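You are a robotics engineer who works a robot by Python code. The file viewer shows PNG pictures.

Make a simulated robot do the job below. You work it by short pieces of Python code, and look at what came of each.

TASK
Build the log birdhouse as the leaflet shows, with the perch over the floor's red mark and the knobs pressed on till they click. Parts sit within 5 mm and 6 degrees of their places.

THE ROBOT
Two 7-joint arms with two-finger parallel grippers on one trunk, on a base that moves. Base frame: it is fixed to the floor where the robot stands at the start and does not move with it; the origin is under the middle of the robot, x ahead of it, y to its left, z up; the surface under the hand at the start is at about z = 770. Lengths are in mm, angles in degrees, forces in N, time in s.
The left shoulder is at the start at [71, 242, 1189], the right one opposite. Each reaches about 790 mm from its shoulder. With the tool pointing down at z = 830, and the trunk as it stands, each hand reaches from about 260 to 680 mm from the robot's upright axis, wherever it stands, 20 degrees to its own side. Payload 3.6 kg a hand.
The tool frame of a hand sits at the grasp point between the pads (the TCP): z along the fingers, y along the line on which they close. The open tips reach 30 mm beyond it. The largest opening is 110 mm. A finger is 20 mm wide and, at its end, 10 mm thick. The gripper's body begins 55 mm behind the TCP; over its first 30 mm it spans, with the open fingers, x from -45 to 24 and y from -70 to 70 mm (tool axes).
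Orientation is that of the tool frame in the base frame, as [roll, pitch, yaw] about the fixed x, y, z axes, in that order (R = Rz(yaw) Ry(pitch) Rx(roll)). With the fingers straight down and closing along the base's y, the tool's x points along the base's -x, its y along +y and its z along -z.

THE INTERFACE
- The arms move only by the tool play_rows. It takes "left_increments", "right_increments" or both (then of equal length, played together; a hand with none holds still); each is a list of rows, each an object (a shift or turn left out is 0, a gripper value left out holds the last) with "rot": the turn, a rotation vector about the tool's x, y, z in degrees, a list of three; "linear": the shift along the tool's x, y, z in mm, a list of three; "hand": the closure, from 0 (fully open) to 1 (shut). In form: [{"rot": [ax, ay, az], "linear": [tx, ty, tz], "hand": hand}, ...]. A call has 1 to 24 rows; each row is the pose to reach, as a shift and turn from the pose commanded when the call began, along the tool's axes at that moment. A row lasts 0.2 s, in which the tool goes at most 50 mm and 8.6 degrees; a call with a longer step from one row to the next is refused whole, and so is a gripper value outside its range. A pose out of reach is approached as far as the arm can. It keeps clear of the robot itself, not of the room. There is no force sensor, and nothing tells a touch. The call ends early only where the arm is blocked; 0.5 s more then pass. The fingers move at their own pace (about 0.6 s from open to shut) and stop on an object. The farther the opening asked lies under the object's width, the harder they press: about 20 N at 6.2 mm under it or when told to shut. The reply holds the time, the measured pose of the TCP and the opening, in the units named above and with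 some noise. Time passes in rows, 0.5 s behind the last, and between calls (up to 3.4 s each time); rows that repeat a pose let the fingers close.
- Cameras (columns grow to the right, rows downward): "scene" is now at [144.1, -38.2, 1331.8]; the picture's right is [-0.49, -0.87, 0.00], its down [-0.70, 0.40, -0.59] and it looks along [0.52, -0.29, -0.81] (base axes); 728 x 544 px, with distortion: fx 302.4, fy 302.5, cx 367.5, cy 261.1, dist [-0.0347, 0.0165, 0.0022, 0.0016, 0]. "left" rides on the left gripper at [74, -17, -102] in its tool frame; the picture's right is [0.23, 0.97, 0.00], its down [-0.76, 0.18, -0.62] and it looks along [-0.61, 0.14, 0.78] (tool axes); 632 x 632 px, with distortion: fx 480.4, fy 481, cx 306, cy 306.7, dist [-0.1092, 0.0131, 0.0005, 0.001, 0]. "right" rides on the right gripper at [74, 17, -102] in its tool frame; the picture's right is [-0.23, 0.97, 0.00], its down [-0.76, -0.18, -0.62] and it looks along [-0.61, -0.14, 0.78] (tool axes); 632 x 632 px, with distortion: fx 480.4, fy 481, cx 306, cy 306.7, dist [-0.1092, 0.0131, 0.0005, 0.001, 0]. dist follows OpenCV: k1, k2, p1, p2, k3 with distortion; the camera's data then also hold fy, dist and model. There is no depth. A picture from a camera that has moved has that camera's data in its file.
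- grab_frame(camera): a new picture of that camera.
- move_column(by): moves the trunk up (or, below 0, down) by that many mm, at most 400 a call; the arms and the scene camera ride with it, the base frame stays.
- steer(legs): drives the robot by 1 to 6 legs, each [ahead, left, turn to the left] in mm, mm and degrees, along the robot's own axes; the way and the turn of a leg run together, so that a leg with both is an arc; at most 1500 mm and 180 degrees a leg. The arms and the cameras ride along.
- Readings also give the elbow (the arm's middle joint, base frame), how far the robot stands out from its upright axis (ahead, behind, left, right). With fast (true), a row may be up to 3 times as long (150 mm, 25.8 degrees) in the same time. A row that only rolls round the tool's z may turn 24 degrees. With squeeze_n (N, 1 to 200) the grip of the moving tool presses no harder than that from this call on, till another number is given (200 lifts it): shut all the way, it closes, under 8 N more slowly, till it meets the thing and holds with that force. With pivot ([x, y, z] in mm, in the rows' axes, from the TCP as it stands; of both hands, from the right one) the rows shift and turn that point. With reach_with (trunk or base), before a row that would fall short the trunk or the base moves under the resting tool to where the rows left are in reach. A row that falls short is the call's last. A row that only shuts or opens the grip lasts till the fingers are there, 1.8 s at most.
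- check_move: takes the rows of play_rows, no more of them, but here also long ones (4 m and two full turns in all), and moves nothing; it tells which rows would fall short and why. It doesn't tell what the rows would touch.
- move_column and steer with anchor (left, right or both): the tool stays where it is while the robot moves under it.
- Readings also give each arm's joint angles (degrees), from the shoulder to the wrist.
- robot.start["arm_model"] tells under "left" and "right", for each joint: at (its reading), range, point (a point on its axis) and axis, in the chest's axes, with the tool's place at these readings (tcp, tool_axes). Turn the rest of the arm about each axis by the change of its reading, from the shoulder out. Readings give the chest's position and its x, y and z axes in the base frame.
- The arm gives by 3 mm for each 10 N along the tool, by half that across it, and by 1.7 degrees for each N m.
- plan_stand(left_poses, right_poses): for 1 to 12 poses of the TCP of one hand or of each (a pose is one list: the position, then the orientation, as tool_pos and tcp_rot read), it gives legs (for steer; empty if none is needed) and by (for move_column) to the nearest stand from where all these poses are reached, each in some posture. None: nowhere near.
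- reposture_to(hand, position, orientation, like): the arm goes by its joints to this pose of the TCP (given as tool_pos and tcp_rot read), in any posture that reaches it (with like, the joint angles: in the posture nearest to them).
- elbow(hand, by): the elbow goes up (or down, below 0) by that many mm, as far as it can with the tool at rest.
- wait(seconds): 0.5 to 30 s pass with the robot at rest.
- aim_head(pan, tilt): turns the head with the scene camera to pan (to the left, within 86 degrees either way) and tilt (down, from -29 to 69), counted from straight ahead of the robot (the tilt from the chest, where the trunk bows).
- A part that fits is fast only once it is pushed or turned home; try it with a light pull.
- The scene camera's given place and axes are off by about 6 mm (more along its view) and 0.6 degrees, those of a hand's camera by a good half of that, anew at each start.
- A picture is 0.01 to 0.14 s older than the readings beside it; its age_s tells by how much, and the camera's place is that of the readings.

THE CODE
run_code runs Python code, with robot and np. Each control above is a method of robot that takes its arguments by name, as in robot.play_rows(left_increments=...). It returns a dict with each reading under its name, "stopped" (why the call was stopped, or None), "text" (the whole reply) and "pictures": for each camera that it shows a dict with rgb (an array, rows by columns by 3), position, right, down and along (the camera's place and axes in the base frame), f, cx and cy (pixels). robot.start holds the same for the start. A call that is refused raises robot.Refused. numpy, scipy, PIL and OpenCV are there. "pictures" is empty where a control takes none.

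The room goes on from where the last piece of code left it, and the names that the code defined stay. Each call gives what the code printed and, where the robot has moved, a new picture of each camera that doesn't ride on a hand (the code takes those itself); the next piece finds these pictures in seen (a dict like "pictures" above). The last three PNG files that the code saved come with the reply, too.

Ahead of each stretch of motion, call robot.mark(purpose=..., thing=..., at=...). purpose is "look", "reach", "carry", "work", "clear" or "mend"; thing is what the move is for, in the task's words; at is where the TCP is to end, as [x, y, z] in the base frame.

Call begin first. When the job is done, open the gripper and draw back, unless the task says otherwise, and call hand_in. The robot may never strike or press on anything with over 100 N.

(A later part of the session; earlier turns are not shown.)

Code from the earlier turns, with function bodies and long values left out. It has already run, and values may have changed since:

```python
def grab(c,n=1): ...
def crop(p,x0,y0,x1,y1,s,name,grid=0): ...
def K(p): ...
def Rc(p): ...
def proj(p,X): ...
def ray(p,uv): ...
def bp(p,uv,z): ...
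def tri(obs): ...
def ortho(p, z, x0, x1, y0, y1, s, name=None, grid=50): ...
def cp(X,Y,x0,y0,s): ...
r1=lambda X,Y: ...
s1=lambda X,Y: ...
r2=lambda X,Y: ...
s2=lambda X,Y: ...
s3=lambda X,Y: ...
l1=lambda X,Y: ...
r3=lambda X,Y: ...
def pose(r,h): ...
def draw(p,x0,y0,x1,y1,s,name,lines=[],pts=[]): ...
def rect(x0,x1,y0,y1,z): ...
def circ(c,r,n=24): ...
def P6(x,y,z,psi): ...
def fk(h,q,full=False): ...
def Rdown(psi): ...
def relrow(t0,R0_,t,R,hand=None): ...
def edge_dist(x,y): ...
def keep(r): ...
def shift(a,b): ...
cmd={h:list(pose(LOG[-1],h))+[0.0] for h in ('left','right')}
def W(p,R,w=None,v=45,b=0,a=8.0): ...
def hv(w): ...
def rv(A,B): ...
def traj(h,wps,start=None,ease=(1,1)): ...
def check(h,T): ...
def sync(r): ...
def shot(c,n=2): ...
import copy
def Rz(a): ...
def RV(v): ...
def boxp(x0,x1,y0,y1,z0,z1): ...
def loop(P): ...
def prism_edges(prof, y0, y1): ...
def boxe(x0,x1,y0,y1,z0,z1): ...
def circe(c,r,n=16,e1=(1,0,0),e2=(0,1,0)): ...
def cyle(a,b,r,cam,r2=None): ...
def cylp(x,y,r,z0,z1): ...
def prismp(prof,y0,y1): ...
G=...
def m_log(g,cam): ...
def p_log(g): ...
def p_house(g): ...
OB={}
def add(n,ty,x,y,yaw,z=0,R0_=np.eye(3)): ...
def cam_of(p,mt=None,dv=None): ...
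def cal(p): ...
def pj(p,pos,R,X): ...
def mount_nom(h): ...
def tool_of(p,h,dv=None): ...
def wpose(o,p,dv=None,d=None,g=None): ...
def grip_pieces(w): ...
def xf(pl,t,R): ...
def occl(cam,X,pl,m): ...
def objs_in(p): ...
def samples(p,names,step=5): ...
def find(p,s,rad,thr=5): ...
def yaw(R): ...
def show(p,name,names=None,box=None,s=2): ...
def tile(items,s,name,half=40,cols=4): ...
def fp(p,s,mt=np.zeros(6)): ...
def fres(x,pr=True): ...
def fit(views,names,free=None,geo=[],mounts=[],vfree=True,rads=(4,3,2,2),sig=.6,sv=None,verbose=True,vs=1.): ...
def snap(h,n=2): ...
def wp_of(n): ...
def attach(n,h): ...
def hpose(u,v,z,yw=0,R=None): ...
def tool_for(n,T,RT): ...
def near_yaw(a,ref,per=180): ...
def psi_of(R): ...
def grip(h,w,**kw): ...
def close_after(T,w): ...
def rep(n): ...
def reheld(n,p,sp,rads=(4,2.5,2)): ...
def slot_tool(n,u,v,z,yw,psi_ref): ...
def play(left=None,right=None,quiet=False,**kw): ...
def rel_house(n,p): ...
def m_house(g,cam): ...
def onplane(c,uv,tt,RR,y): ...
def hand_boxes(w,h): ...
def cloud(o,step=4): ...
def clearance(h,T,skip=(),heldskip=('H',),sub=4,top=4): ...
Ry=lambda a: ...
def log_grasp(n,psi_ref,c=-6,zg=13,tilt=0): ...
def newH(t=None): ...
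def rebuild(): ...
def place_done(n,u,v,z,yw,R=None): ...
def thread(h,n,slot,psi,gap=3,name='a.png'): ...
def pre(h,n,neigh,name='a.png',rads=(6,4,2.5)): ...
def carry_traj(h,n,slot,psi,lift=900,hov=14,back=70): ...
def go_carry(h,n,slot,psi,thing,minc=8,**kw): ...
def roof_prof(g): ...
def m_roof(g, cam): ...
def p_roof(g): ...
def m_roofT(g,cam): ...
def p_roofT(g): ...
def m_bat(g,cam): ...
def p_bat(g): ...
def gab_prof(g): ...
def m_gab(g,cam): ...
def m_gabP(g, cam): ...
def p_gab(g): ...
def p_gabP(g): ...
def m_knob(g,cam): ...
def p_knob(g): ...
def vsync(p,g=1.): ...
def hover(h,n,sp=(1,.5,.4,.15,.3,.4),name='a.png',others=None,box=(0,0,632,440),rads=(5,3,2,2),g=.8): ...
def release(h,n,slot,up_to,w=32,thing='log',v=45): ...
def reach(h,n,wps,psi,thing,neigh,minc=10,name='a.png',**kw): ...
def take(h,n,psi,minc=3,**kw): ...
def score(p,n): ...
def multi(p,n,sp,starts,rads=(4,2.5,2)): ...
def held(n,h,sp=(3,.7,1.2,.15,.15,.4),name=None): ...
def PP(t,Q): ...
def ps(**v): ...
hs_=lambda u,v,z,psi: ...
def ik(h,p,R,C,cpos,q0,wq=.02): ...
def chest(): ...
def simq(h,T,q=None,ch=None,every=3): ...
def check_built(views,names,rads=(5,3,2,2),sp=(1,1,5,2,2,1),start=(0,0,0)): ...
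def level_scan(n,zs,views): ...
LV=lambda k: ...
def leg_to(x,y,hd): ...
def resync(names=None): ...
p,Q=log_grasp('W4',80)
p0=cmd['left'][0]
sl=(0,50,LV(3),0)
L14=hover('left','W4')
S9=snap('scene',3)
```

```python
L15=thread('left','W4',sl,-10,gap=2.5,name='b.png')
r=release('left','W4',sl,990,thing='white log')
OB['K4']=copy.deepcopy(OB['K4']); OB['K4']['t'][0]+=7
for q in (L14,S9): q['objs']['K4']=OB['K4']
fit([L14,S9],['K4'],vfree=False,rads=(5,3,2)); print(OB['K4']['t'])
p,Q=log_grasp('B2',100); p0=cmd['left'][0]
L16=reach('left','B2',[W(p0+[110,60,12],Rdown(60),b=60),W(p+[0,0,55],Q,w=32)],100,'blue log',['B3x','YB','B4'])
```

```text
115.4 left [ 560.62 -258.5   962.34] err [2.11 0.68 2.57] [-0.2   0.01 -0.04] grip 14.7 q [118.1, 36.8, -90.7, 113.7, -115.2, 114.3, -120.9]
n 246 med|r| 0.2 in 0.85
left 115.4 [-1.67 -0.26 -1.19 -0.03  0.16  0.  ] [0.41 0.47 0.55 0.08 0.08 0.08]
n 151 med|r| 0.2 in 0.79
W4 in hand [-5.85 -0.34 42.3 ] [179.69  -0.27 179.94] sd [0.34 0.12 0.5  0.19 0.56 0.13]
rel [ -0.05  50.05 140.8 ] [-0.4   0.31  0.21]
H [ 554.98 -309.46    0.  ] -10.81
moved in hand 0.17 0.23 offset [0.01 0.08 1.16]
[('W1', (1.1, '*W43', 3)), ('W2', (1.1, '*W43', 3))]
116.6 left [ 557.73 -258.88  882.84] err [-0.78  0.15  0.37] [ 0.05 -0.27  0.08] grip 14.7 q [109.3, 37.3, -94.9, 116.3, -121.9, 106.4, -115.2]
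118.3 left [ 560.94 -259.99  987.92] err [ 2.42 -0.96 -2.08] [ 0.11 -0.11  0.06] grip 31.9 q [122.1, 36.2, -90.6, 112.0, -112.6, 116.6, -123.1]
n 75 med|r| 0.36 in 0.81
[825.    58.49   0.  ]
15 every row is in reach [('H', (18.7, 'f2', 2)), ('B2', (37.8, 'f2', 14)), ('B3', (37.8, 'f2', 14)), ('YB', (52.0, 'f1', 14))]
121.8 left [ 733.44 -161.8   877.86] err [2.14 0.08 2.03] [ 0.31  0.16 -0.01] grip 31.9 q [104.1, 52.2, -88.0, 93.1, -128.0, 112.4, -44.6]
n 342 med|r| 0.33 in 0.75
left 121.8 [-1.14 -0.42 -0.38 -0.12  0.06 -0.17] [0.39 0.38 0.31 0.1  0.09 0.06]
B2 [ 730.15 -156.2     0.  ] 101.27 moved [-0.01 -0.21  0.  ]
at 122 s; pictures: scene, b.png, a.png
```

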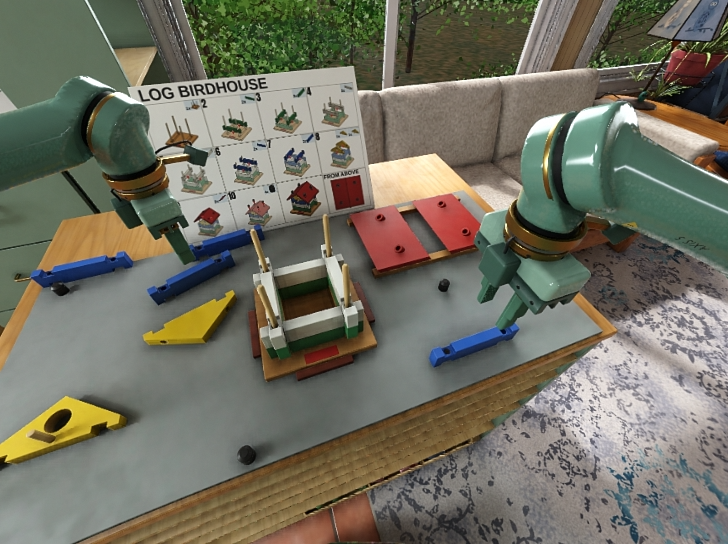

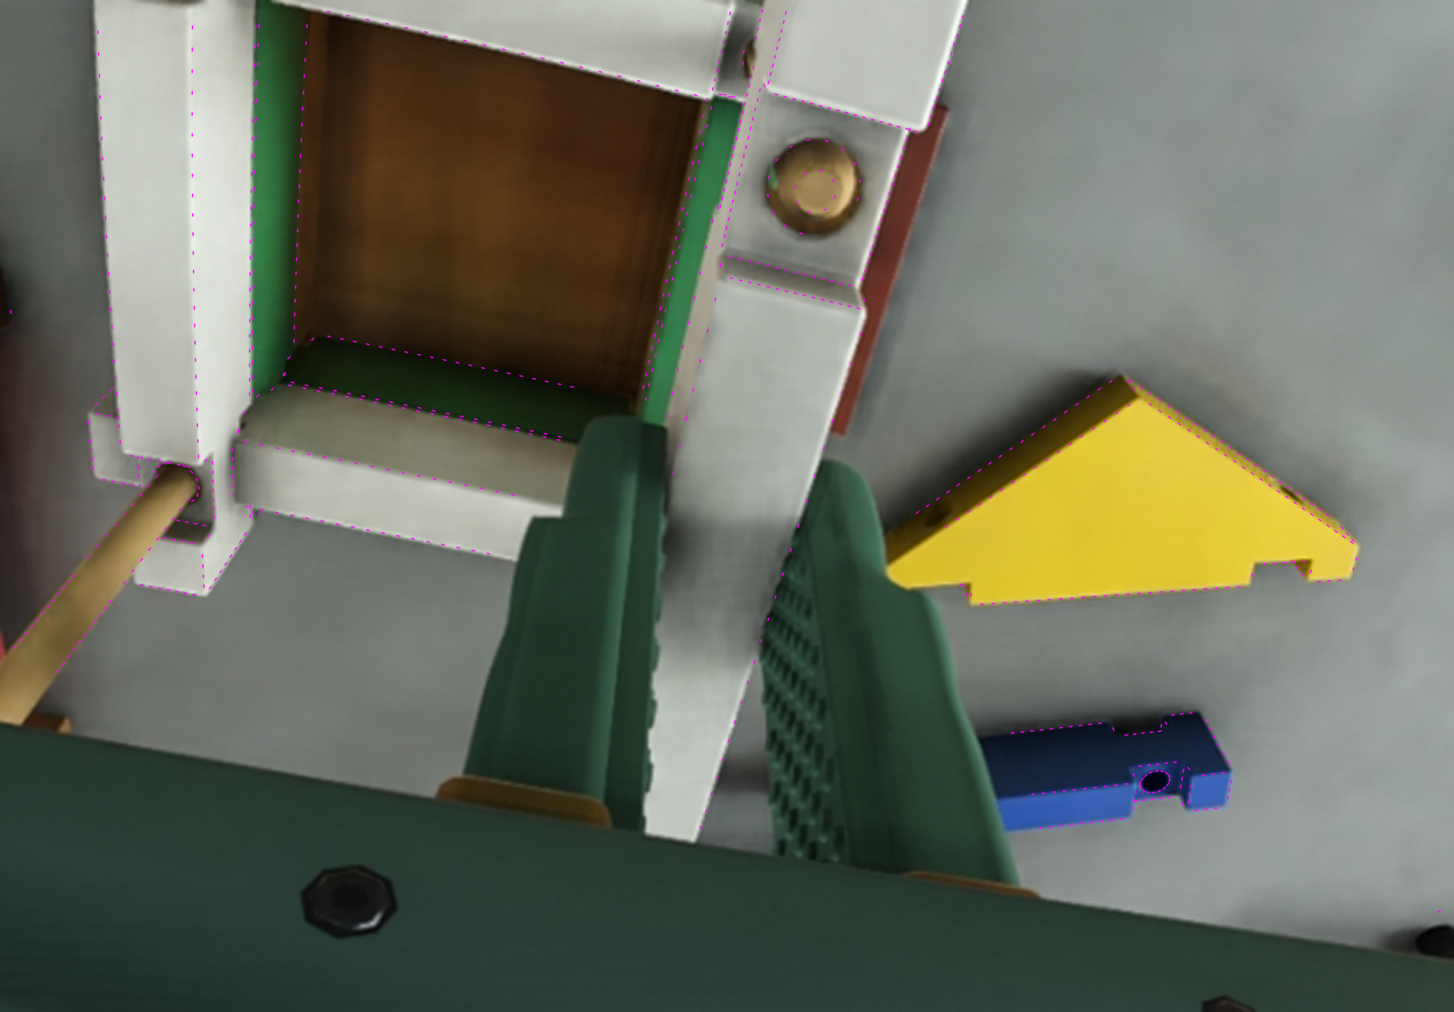

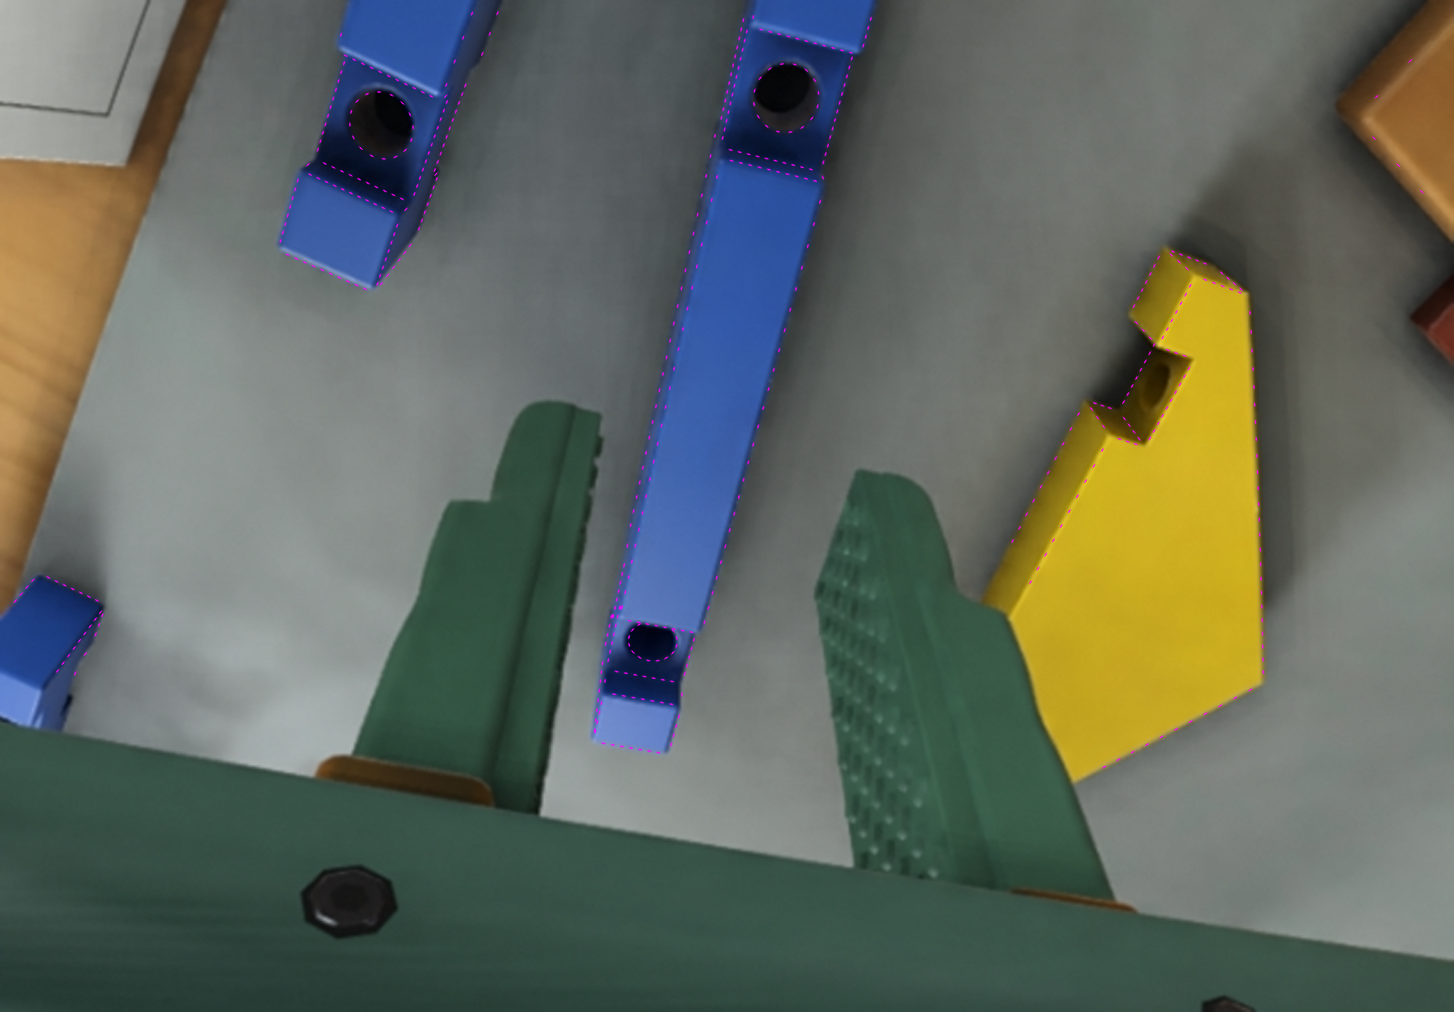

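```python
L17=take('left','B2',100)
sl=(50,0,LV(4),90)
go_carry('left','B2',sl,80,'blue log',lift=985,back=60)
L18=hover('left','B2')
```

```text
4 [ -1.08   0.26 -56.53] [('B2', (8.0, 'f4', 3)), ('table', (13.0, '', 3)), ('B3', (20.0, 'f4', 3)), ('YB', (39.6, 'f3', 1))]
123.5 left [ 730.51 -162.31  820.86] err [-0.81 -0.22  0.02] [ 0.24 -0.07  0.24] grip 15.2 q [96.8, 52.1, -87.8, 92.9, -129.2, 104.8, -40.0]
scores [0.64, 0.55, 0.49, 0.43, 0.43, 0.43, 0.43]
B2 in hand [-6.06 -0.21 42.04] [-179.97   -0.03 -179.85] sd [0.23 0.13 0.59 0.14 0.15 0.1 ]
10 every row is in reach [('H', (14.0, '*B22', 9)), ('table', (18.0, '', 0)), ('B3', (26.1, 'f4', 0)), ('YB', (47.5, 'f3', 0))]
126.0 left [ 602.49 -324.11  996.91] err [-0.25  0.66 -2.76] [ 0.3  -0.41  0.23] grip 15.2 q [116.2, 25.0, -84.2, 91.6, -124.9, 126.4, -46.7]
n 266 med|r| 0.22 in 0.83
left 126.0 [-0.14 -0.61 -0.99 -0.08  0.06 -0.  ] [0.53 0.49 0.41 0.08 0.07 0.07]
n 155 med|r| 0.26 in 0.84
B2 in hand [-5.97 -0.28 41.9 ] [ 179.98   -0.07 -179.9 ] sd [0.18 0.09 0.31 0.12 0.26 0.09]
rel [ 50.14  -0.47 176.12] [-0.36 -0.25 90.05]
H [ 554.69 -309.19    0.  ] -10.58
at 126 s; pictures: scene, a.png
```

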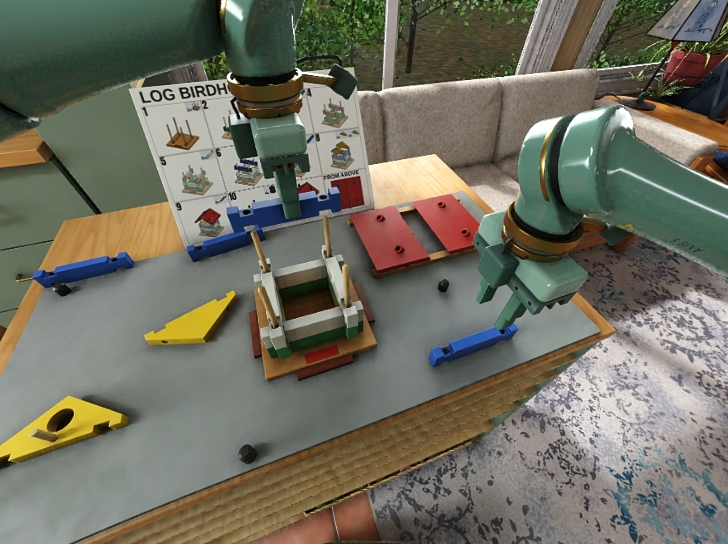

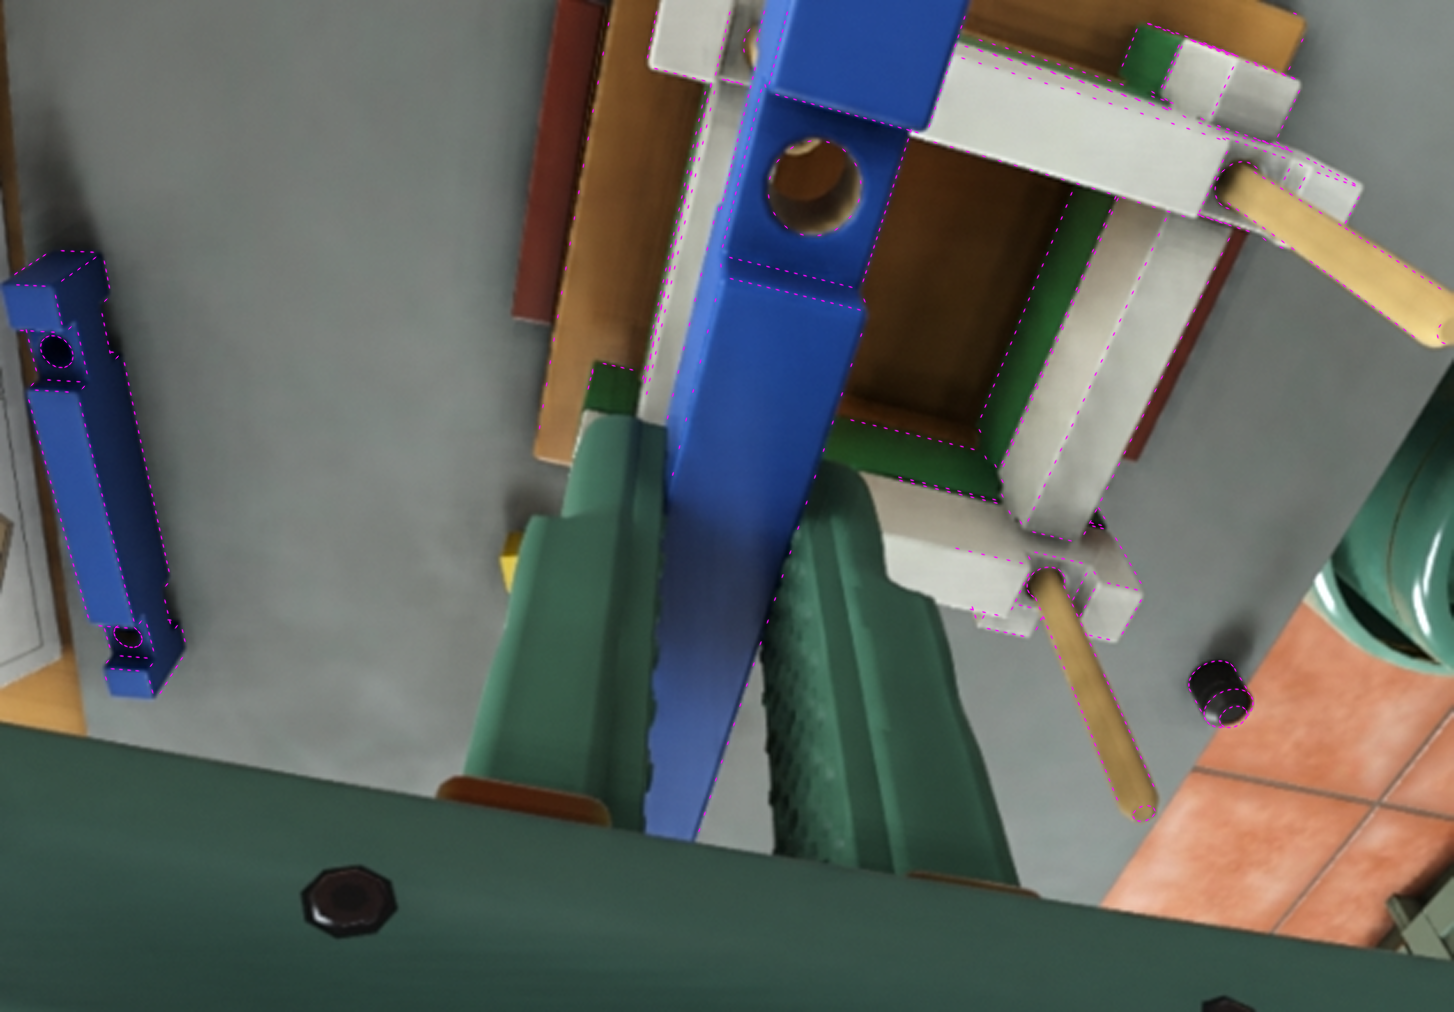

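```python
L19=thread('left','B2',sl,80,gap=2.5,name='b.png')
r=release('left','B2',sl,990,thing='blue log')
R25=pre('right','B1',['K1','T1','RA'],name='c.png')
p,Q=log_grasp('B3',88); p0=cmd['left'][0]
TL=traj('left',[W(p0+[110,50,8],Q,b=60),W(p+[-3,0,55],Q,w=28)]); print(len(TL),check('left',TL+[(p,Q,0)]),clearance('left',TL),clearance('left',TL+[(p,Q,hv(28))]))
pb,Qb=log_grasp('B1',80); TR=traj('right',[W(pb+[0,0,30],Qb,v=25,b=5),W(pb,Qb,v=15)]); print(len(TR),check('right',TR),clearance('right',TR))
hz=hpose(-50,0,G['dz']+14+43)[0]
print(check('right',[(pb,Qb,0),(pb+[0,0,150],Qb,0),(hz+[0,-60,15],Qb,0),(hz,Qb,0),(hz-[0,0,100],Qb,0)]))
```

```text
127.2 left [ 602.14 -324.33  963.13] err [-0.35 -0.08  3.6 ] [-0.21  0.1   0.02] grip 15.2 q [111.6, 26.3, -84.2, 94.0, -126.0, 122.6, -43.9]
n 155 med|r| 0.21 in 0.84
left 127.2 [-0.33  0.11 -0.56 -0.06  0.1   0.02] [0.56 0.56 0.55 0.08 0.08 0.08]
n 151 med|r| 0.23 in 0.81
B2 in hand [-5.75 -0.29 41.79] [ 179.97   -0.36 -179.98] sd [0.35 0.12 0.55 0.19 0.6  0.14]
rel [ 49.63  -0.47 142.85] [ 0.14  0.59 89.87]
H [ 554.05 -309.5     0.  ] -10.34
moved in hand 0.25 0.3 offset [-0.39 -0.24  2.94]
[('W3', (1.1, '*B23', 3)), ('W4', (1.1, '*B23', 3))]
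128.4 left [ 603.14 -324.1   899.74] err [1.23 0.25 1.51] [ 0.27 -0.09 -0.19] grip 15.2 q [104.6, 26.5, -86.3, 95.5, -129.2, 116.5, -39.9]
130.1 left [ 602.4  -325.01  989.03] err [ 0.49 -0.66 -0.97] [ 0.26 -0.12 -0.2 ] grip 32.4 q [114.9, 24.8, -84.1, 91.7, -125.2, 125.7, -46.1]
n 284 med|r| 0.38 in 0.76
right 130.1 [ 0.47 -0.36  0.36 -0.05  0.03  0.02] [0.51 0.45 0.39 0.1  0.09 0.1 ]
B1 [ 380.29 -504.18    0.  ] 79.47 moved [-0.03 -0.25  0.  ]
7 every row is in reach [('H', (19.2, 'f1', 1)), ('leaflet', (31.2, 'f2', 6)), ('B3', (37.8, 'f2', 6)), ('B2', (67.3, 'f1', 3))] [('B3', (5.3, 'f2', 7)), ('leaflet', (9.9, 'f2', 7)), ('table', (13.0, '', 7)), ('H', (19.2, 'f1', 1))]
6 every row is in reach [('B1', (8.0, 'f4', 5)), ('table', (13.0, '', 5)), ('K1', (76.5, 'body', 5))]
every row is in reach
at 130 s; pictures: scene, b.png, c.png
```

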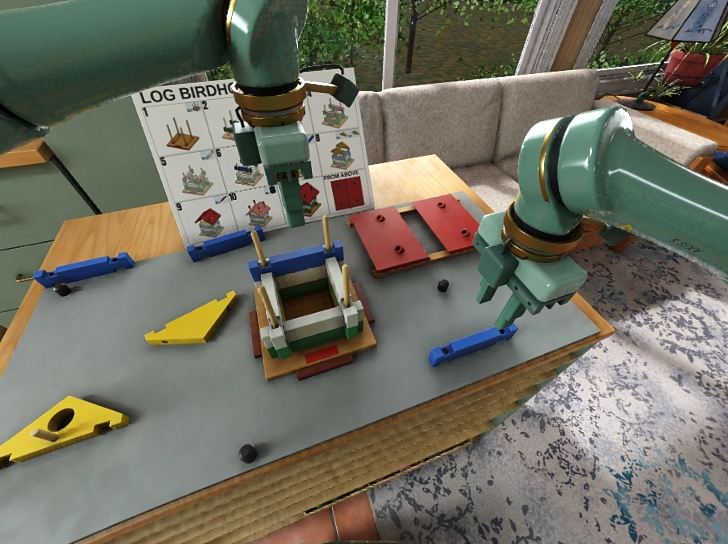

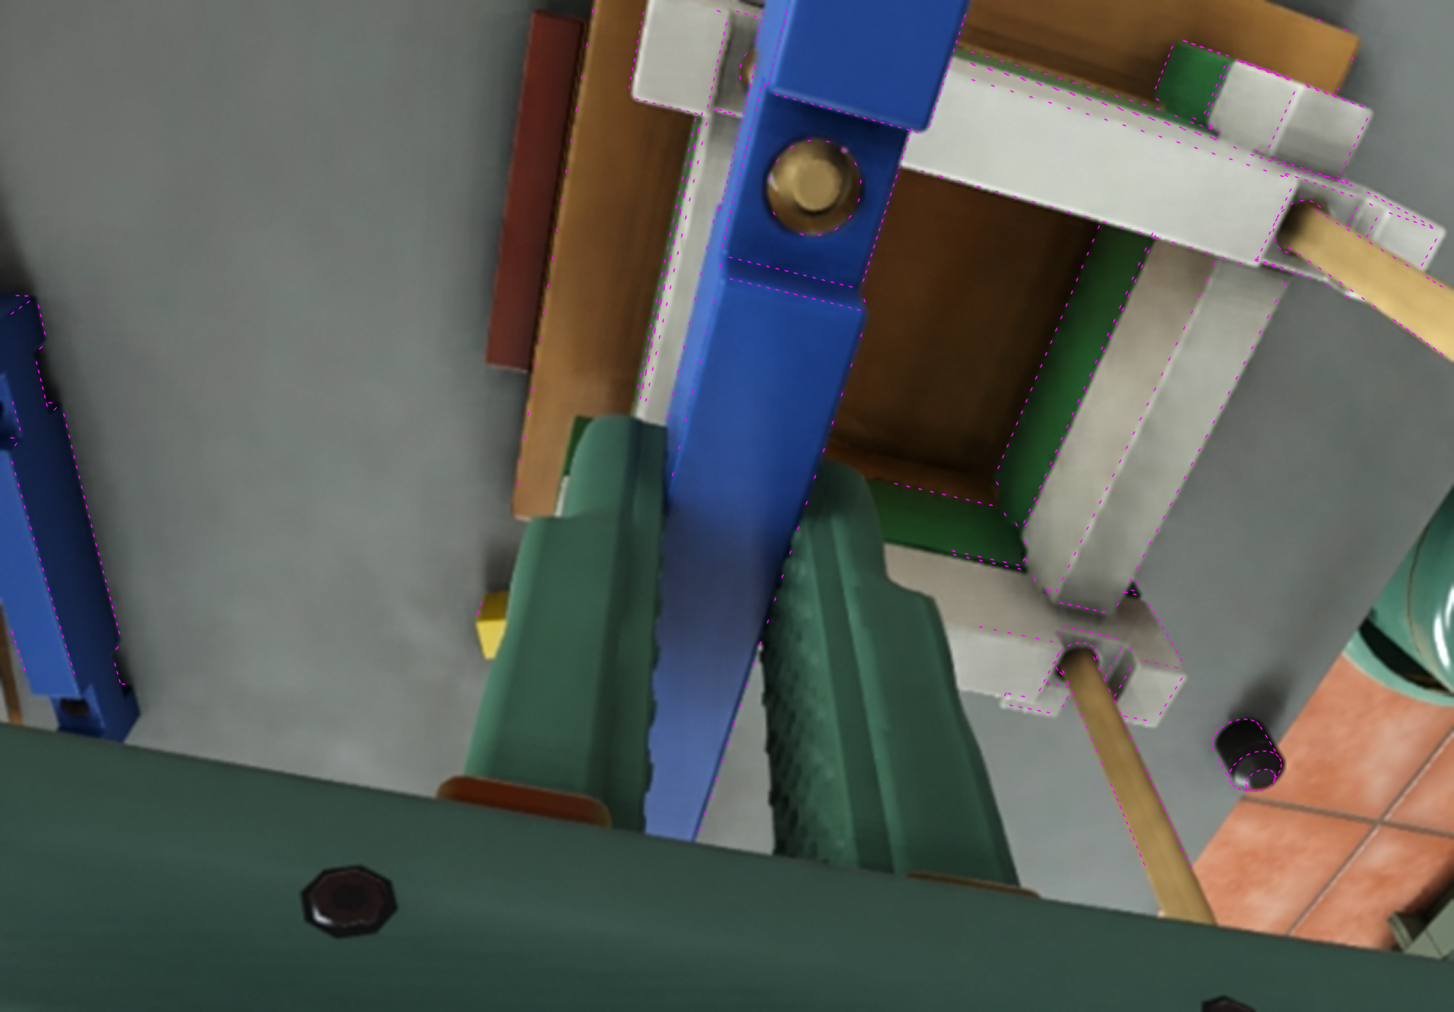

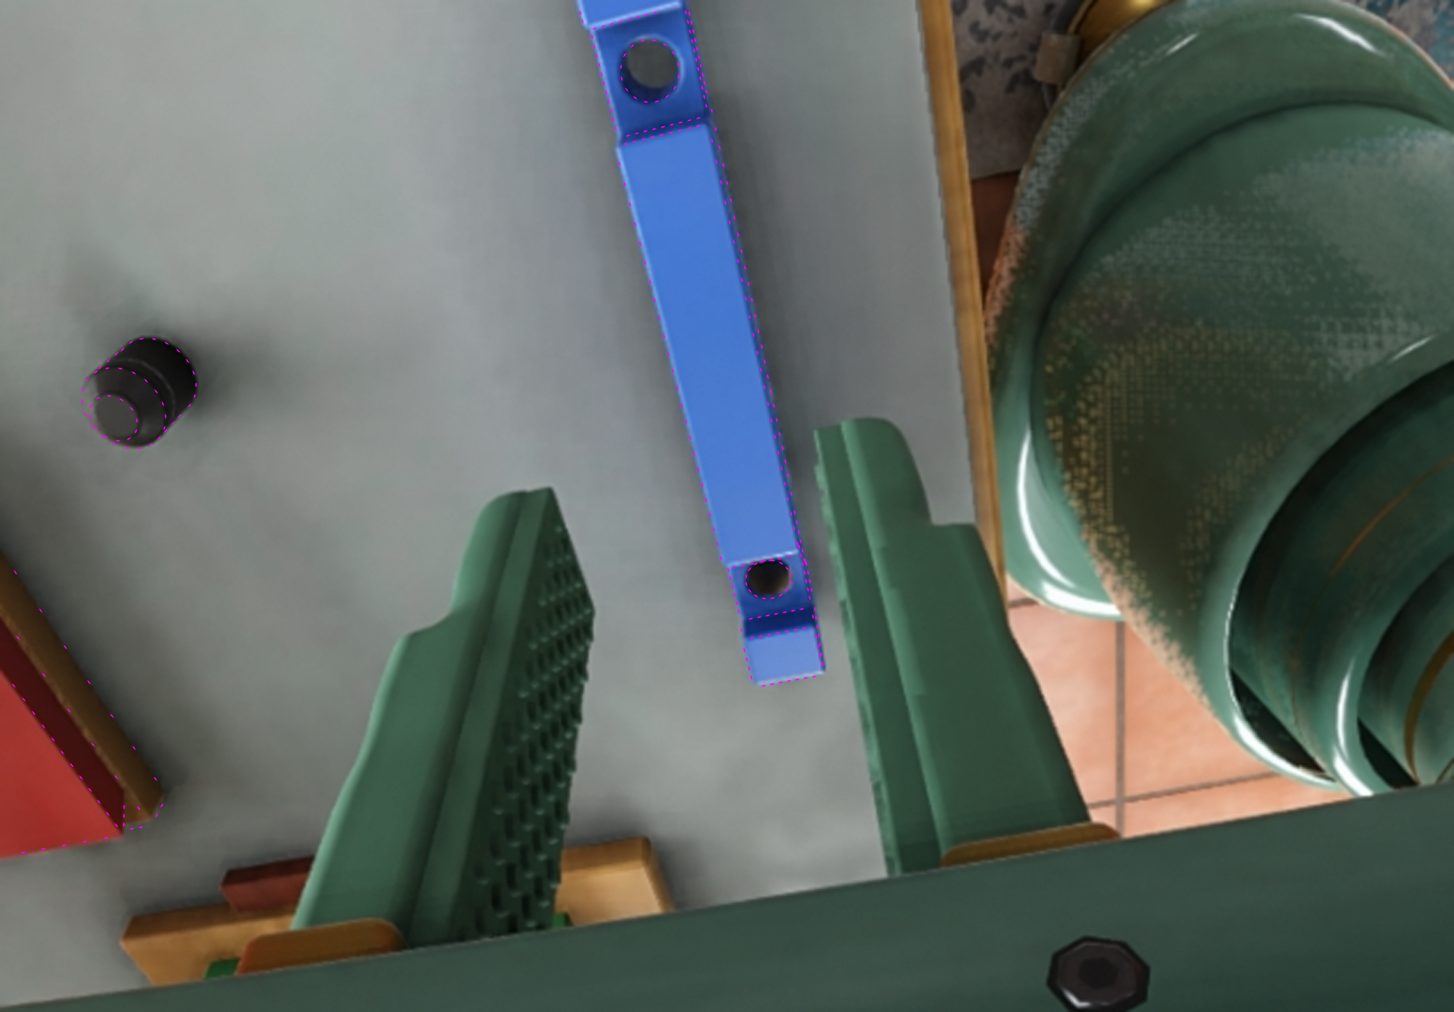

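```python
robot.mark(purpose='reach',thing='blue log',at=pb.round().tolist())
TR2=TR+[TR[-1]]*(len(TL)-len(TR))
r=play(left=TL,right=TR2+[(TR[-1][0],TR[-1][1],hv(6))])
R26=held('B1','right')
sl=(-50,0,LV(4),90)
go_carry('right','B1',sl,80,'blue log',lift=985,back=50)
R27=hover('right','B1')
```

```text
132.8 left [ 788.84 -233.44  875.4 ] err [ 1.04  0.56 -0.43] [ 0.02 -0.08  0.14] grip 28.3 q [104.9, 34.4, -90.5, 65.4, -125.9, 109.5, -66.6]
132.8 right [ 380.8  -510.36  820.  ] err [ 1.6  -0.28 -0.84] [0.07 0.15 0.06] grip 15.1 q [68.7, 41.3, -60.7, 122.9, 119.5, -134.5, 11.5]
scores [0.83, 0.65, 0.64, 0.61, 0.55, 0.53, 0.5]
B1 in hand [-5.91  0.04 41.9 ] [179.94  -0.05 179.96] sd [0.19 0.12 0.48 0.13 0.15 0.09]
11 every row is in reach [('H', (14.0, '*B10', 10)), ('table', (17.7, '', 0)), ('W2', (72.7, '*B11', 4)), ('W3', (75.6, '*B11', 4))]
136.0 right [ 503.58 -306.08  999.39] err [-0.29  0.31 -0.14] [ 0.12  0.19 -0.13] grip 15.1 q [113.2, 1.0, -77.6, 90.4, 143.8, -126.8, 26.3]
n 218 med|r| 0.2 in 0.81
right 136.0 [ 0.43 -0.8   0.02 -0.02 -0.15 -0.04] [0.62 0.6  0.38 0.08 0.06 0.08]
n 165 med|r| 0.29 in 0.91
B1 in hand [-5.82  0.17 41.71] [179.94  -0.22 179.91] sd [0.17 0.08 0.28 0.12 0.25 0.08]
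rel [-49.87  -2.1  179.93] [ 0.06  0.08 90.46]
H [ 554.52 -308.45    0.  ] -10.91
at 136 s; pictures: scene, a.png
```

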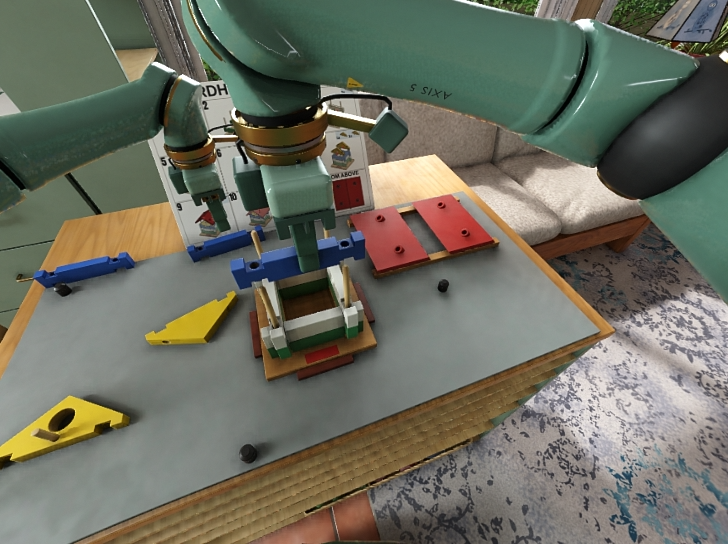

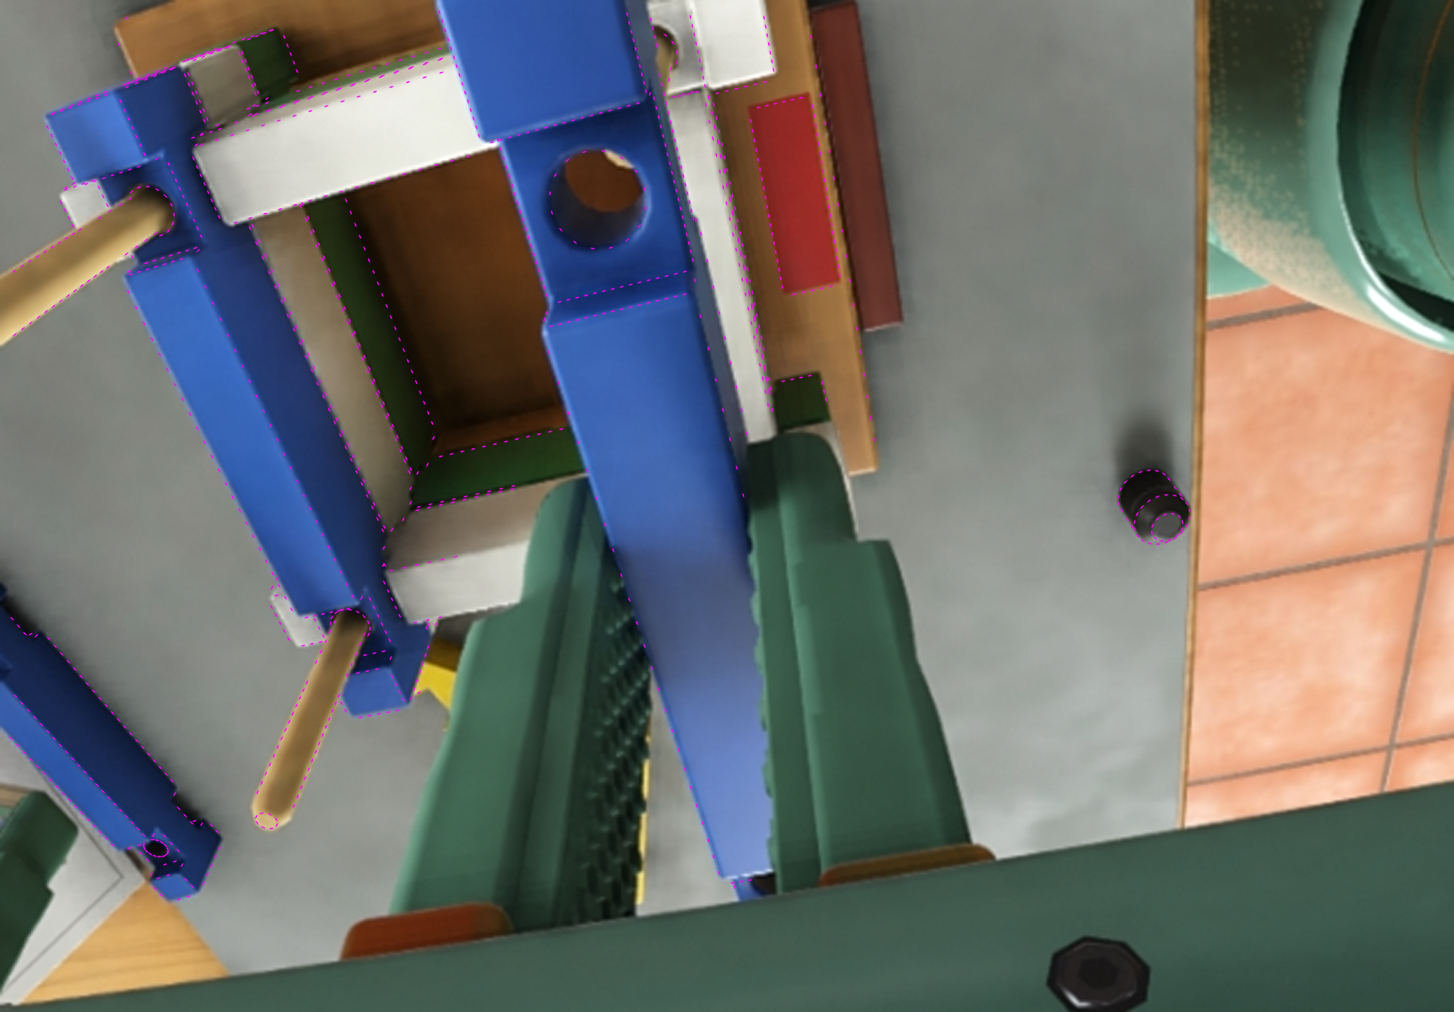

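```python
R28=thread('right','B1',sl,80,gap=2.5,name='b.png')
r=release('right','B1',sl,990,thing='blue log')
L20=pre('left','B3',['B4x','H'])
def roof_pt(n,x,y,z): t,R=wp_of(n); return t+R@np.array([x,y,z+G['rz']+G['rt']])
cB=roof_pt('RB',2,50,0); print(cB,roof_pt('RA',2,50,0))
p0=cmd['right'][0]
TR=traj('right',[W(p0+[5,-130,12],Rdown(80),b=70),W(cB+[0,0,105],Rdown(yaw(OB['RB']['R'])),w=34)]); print(len(TR),check('right',TR+[(cB+[0,0,31],Rdown(80),0)]),clearance('right',TR))
p,Q=log_grasp('B3',88,zg=14); TL=traj('left',[W(p+[0,0,28],Q,v=25,b=5),W(p,Q,v=15)]); print(p-cmd['left'][0],clearance('left',TL))
```

```text
137.4 right [ 503.46 -304.7   959.57] err [-1.03  0.19  0.25] [ 0.17  0.01 -0.08] grip 15.1 q [107.4, 1.1, -78.1, 93.3, 137.3, -125.3, 27.2]
n 194 med|r| 0.18 in 0.85
right 137.4 [ 0.14  0.28  0.16  0.01 -0.13  0.02] [0.61 0.57 0.44 0.07 0.04 0.08]
n 157 med|r| 0.19 in 0.95
B1 in hand [-5.37  0.12 41.84] [ 179.92   -0.94 -179.97] sd [0.21 0.09 0.29 0.16 0.3  0.08]
rel [-51.05   0.14 140.18] [-0.11  0.52 89.83]
H [ 554.9  -308.61    0.  ] -10.92
moved in hand 0.48 0.73 offset [-1.1   0.6   0.52]
[('W3', (1.1, '*B13', 3)), ('W4', (1.1, '*B13', 3))]
138.5 right [ 505.92 -304.79  898.52] err [1.05 0.25 0.5 ] [-0.08 -0.1   0.03] grip 15.1 q [98.4, 1.2, -80.2, 94.5, 126.8, -122.9, 25.3]
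140.2 right [ 507.   -303.25  992.33] err [2.13 1.79 2.33] [-0.17 -0.14  0.03] grip 32.2 q [111.8, 0.3, -77.1, 90.6, 142.4, -127.3, 27.5]
n 156 med|r| 0.28 in 0.77
left 140.2 [-0.22  0.35  0.07  0.01  0.01 -0.01] [0.72 0.58 0.4  0.11 0.1  0.11]
B3 [ 790.95 -227.24    0.  ] 87.01 moved [-0.14  0.76  0.  ]
[ 571.93 -660.93  798.34] [ 599.17 -513.28  798.34]
10 every row is in reach [('H', (17.7, 'f1', 0)), ('RB', (63.9, 'f1', 9)), ('B2', (74.5, 'f2', 4)), ('B1', (75.9, 'f1', 4))]
[  3.26   0.95 -52.5 ] [('B3', (6.0, 'f4', 3)), ('leaflet', (10.8, 'f2', 3)), ('table', (14.0, '', 3)), ('YB', (83.0, 'body', 3))]
at 140 s; pictures: scene, b.png, a.png
```

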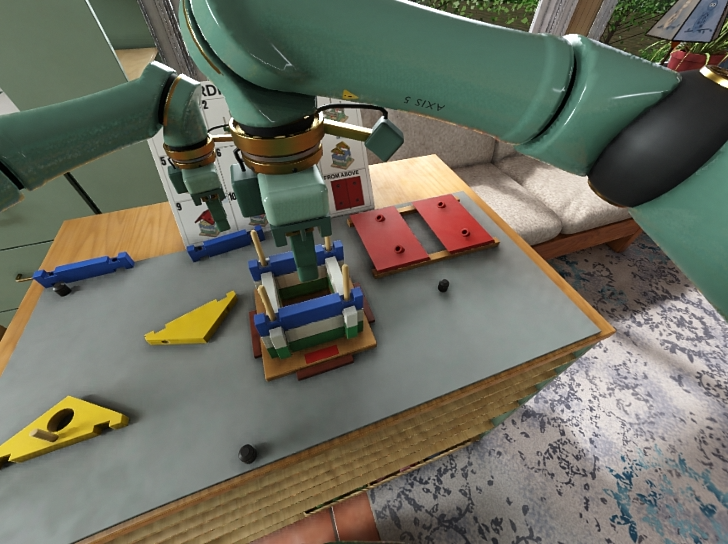

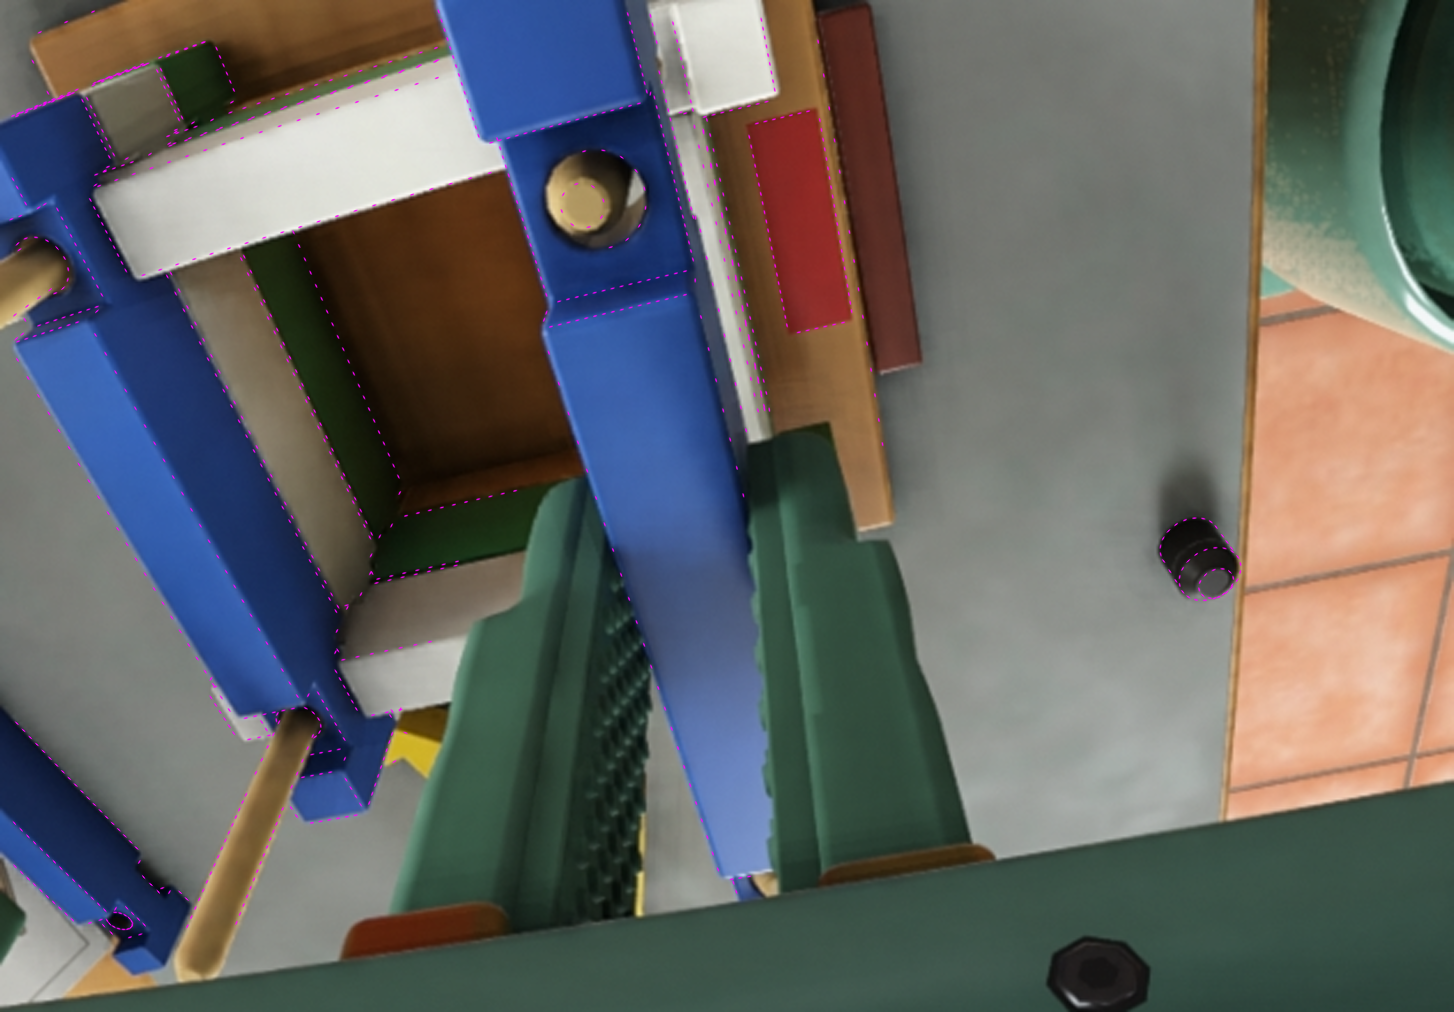

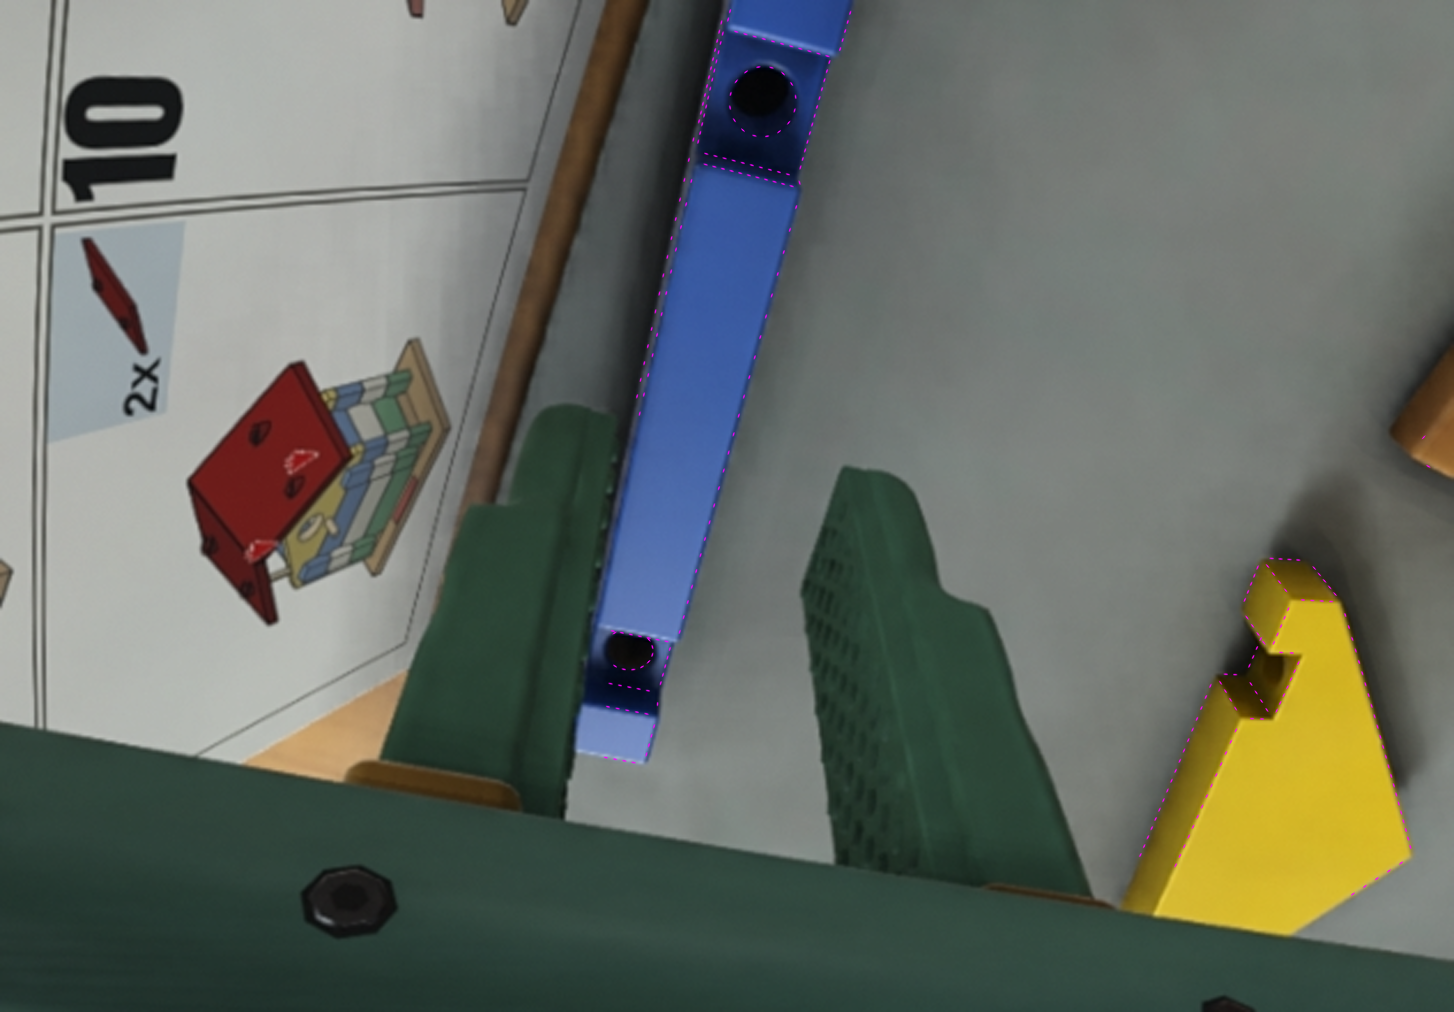

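```python
robot.mark(purpose='reach',thing='blue log',at=p.round().tolist())
TL2=[tuple(cmd['left'])]*(len(TR)-len(TL))+TL
r=play(left=TL2+[(TL[-1][0],TL[-1][1],hv(6))],right=TR)
L21=held('B3','left')
sl=(0,-50,LV(5),0)
go_carry('left','B3',sl,-10,'blue log',lift=985,back=60)
L22=hover('left','B3')
```

```text
143.6 left [ 791.01 -233.96  823.85] err [ 0.37 -0.72  2.02] [-0.01 -0.15  0.19] grip 15.2 q [99.3, 33.8, -89.9, 63.5, -126.1, 103.2, -64.7]
143.6 right [ 574.93 -660.4   904.25] err [3.   0.53 0.92] [-0.12  0.01  0.25] grip 33.6 q [94.0, 16.2, -56.1, 49.5, 110.5, -132.5, -35.3]
scores [0.72, 0.61, 0.57, 0.53, 0.52, 0.49, 0.4]
B3 in hand [-5.58 -0.48 44.62] [-179.95   -0.02 -179.79] sd [0.21 0.12 0.55 0.13 0.15 0.12]
18 every row is in reach [('H', (14.0, '*B30', 17)), ('leaflet', (15.2, '*B30', 0)), ('table', (18.8, '', 0)), ('B2', (68.2, '*B30', 7))]
147.7 left [ 539.79 -354.72 1003.59] err [-0.24  1.43  1.33] [-0.15  0.09 -0.  ] grip 15.2 q [122.4, 18.3, -89.2, 94.5, -112.8, 117.7, -122.8]
n 188 med|r| 0.25 in 0.84
left 147.7 [-0.07  0.42 -1.21  0.12  0.01  0.  ] [0.53 0.56 0.36 0.07 0.07 0.09]
n 154 med|r| 0.29 in 0.93
B3 in hand [-5.42 -0.2  44.28] [-179.99   -0.14  179.89] sd [0.18 0.09 0.3  0.12 0.26 0.09]
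rel [ -1.93 -48.   180.24] [-0.09  0.21 -0.29]
H [ 555.41 -308.49    0.  ] -10.32
at 148 s; pictures: scene, a.png
```

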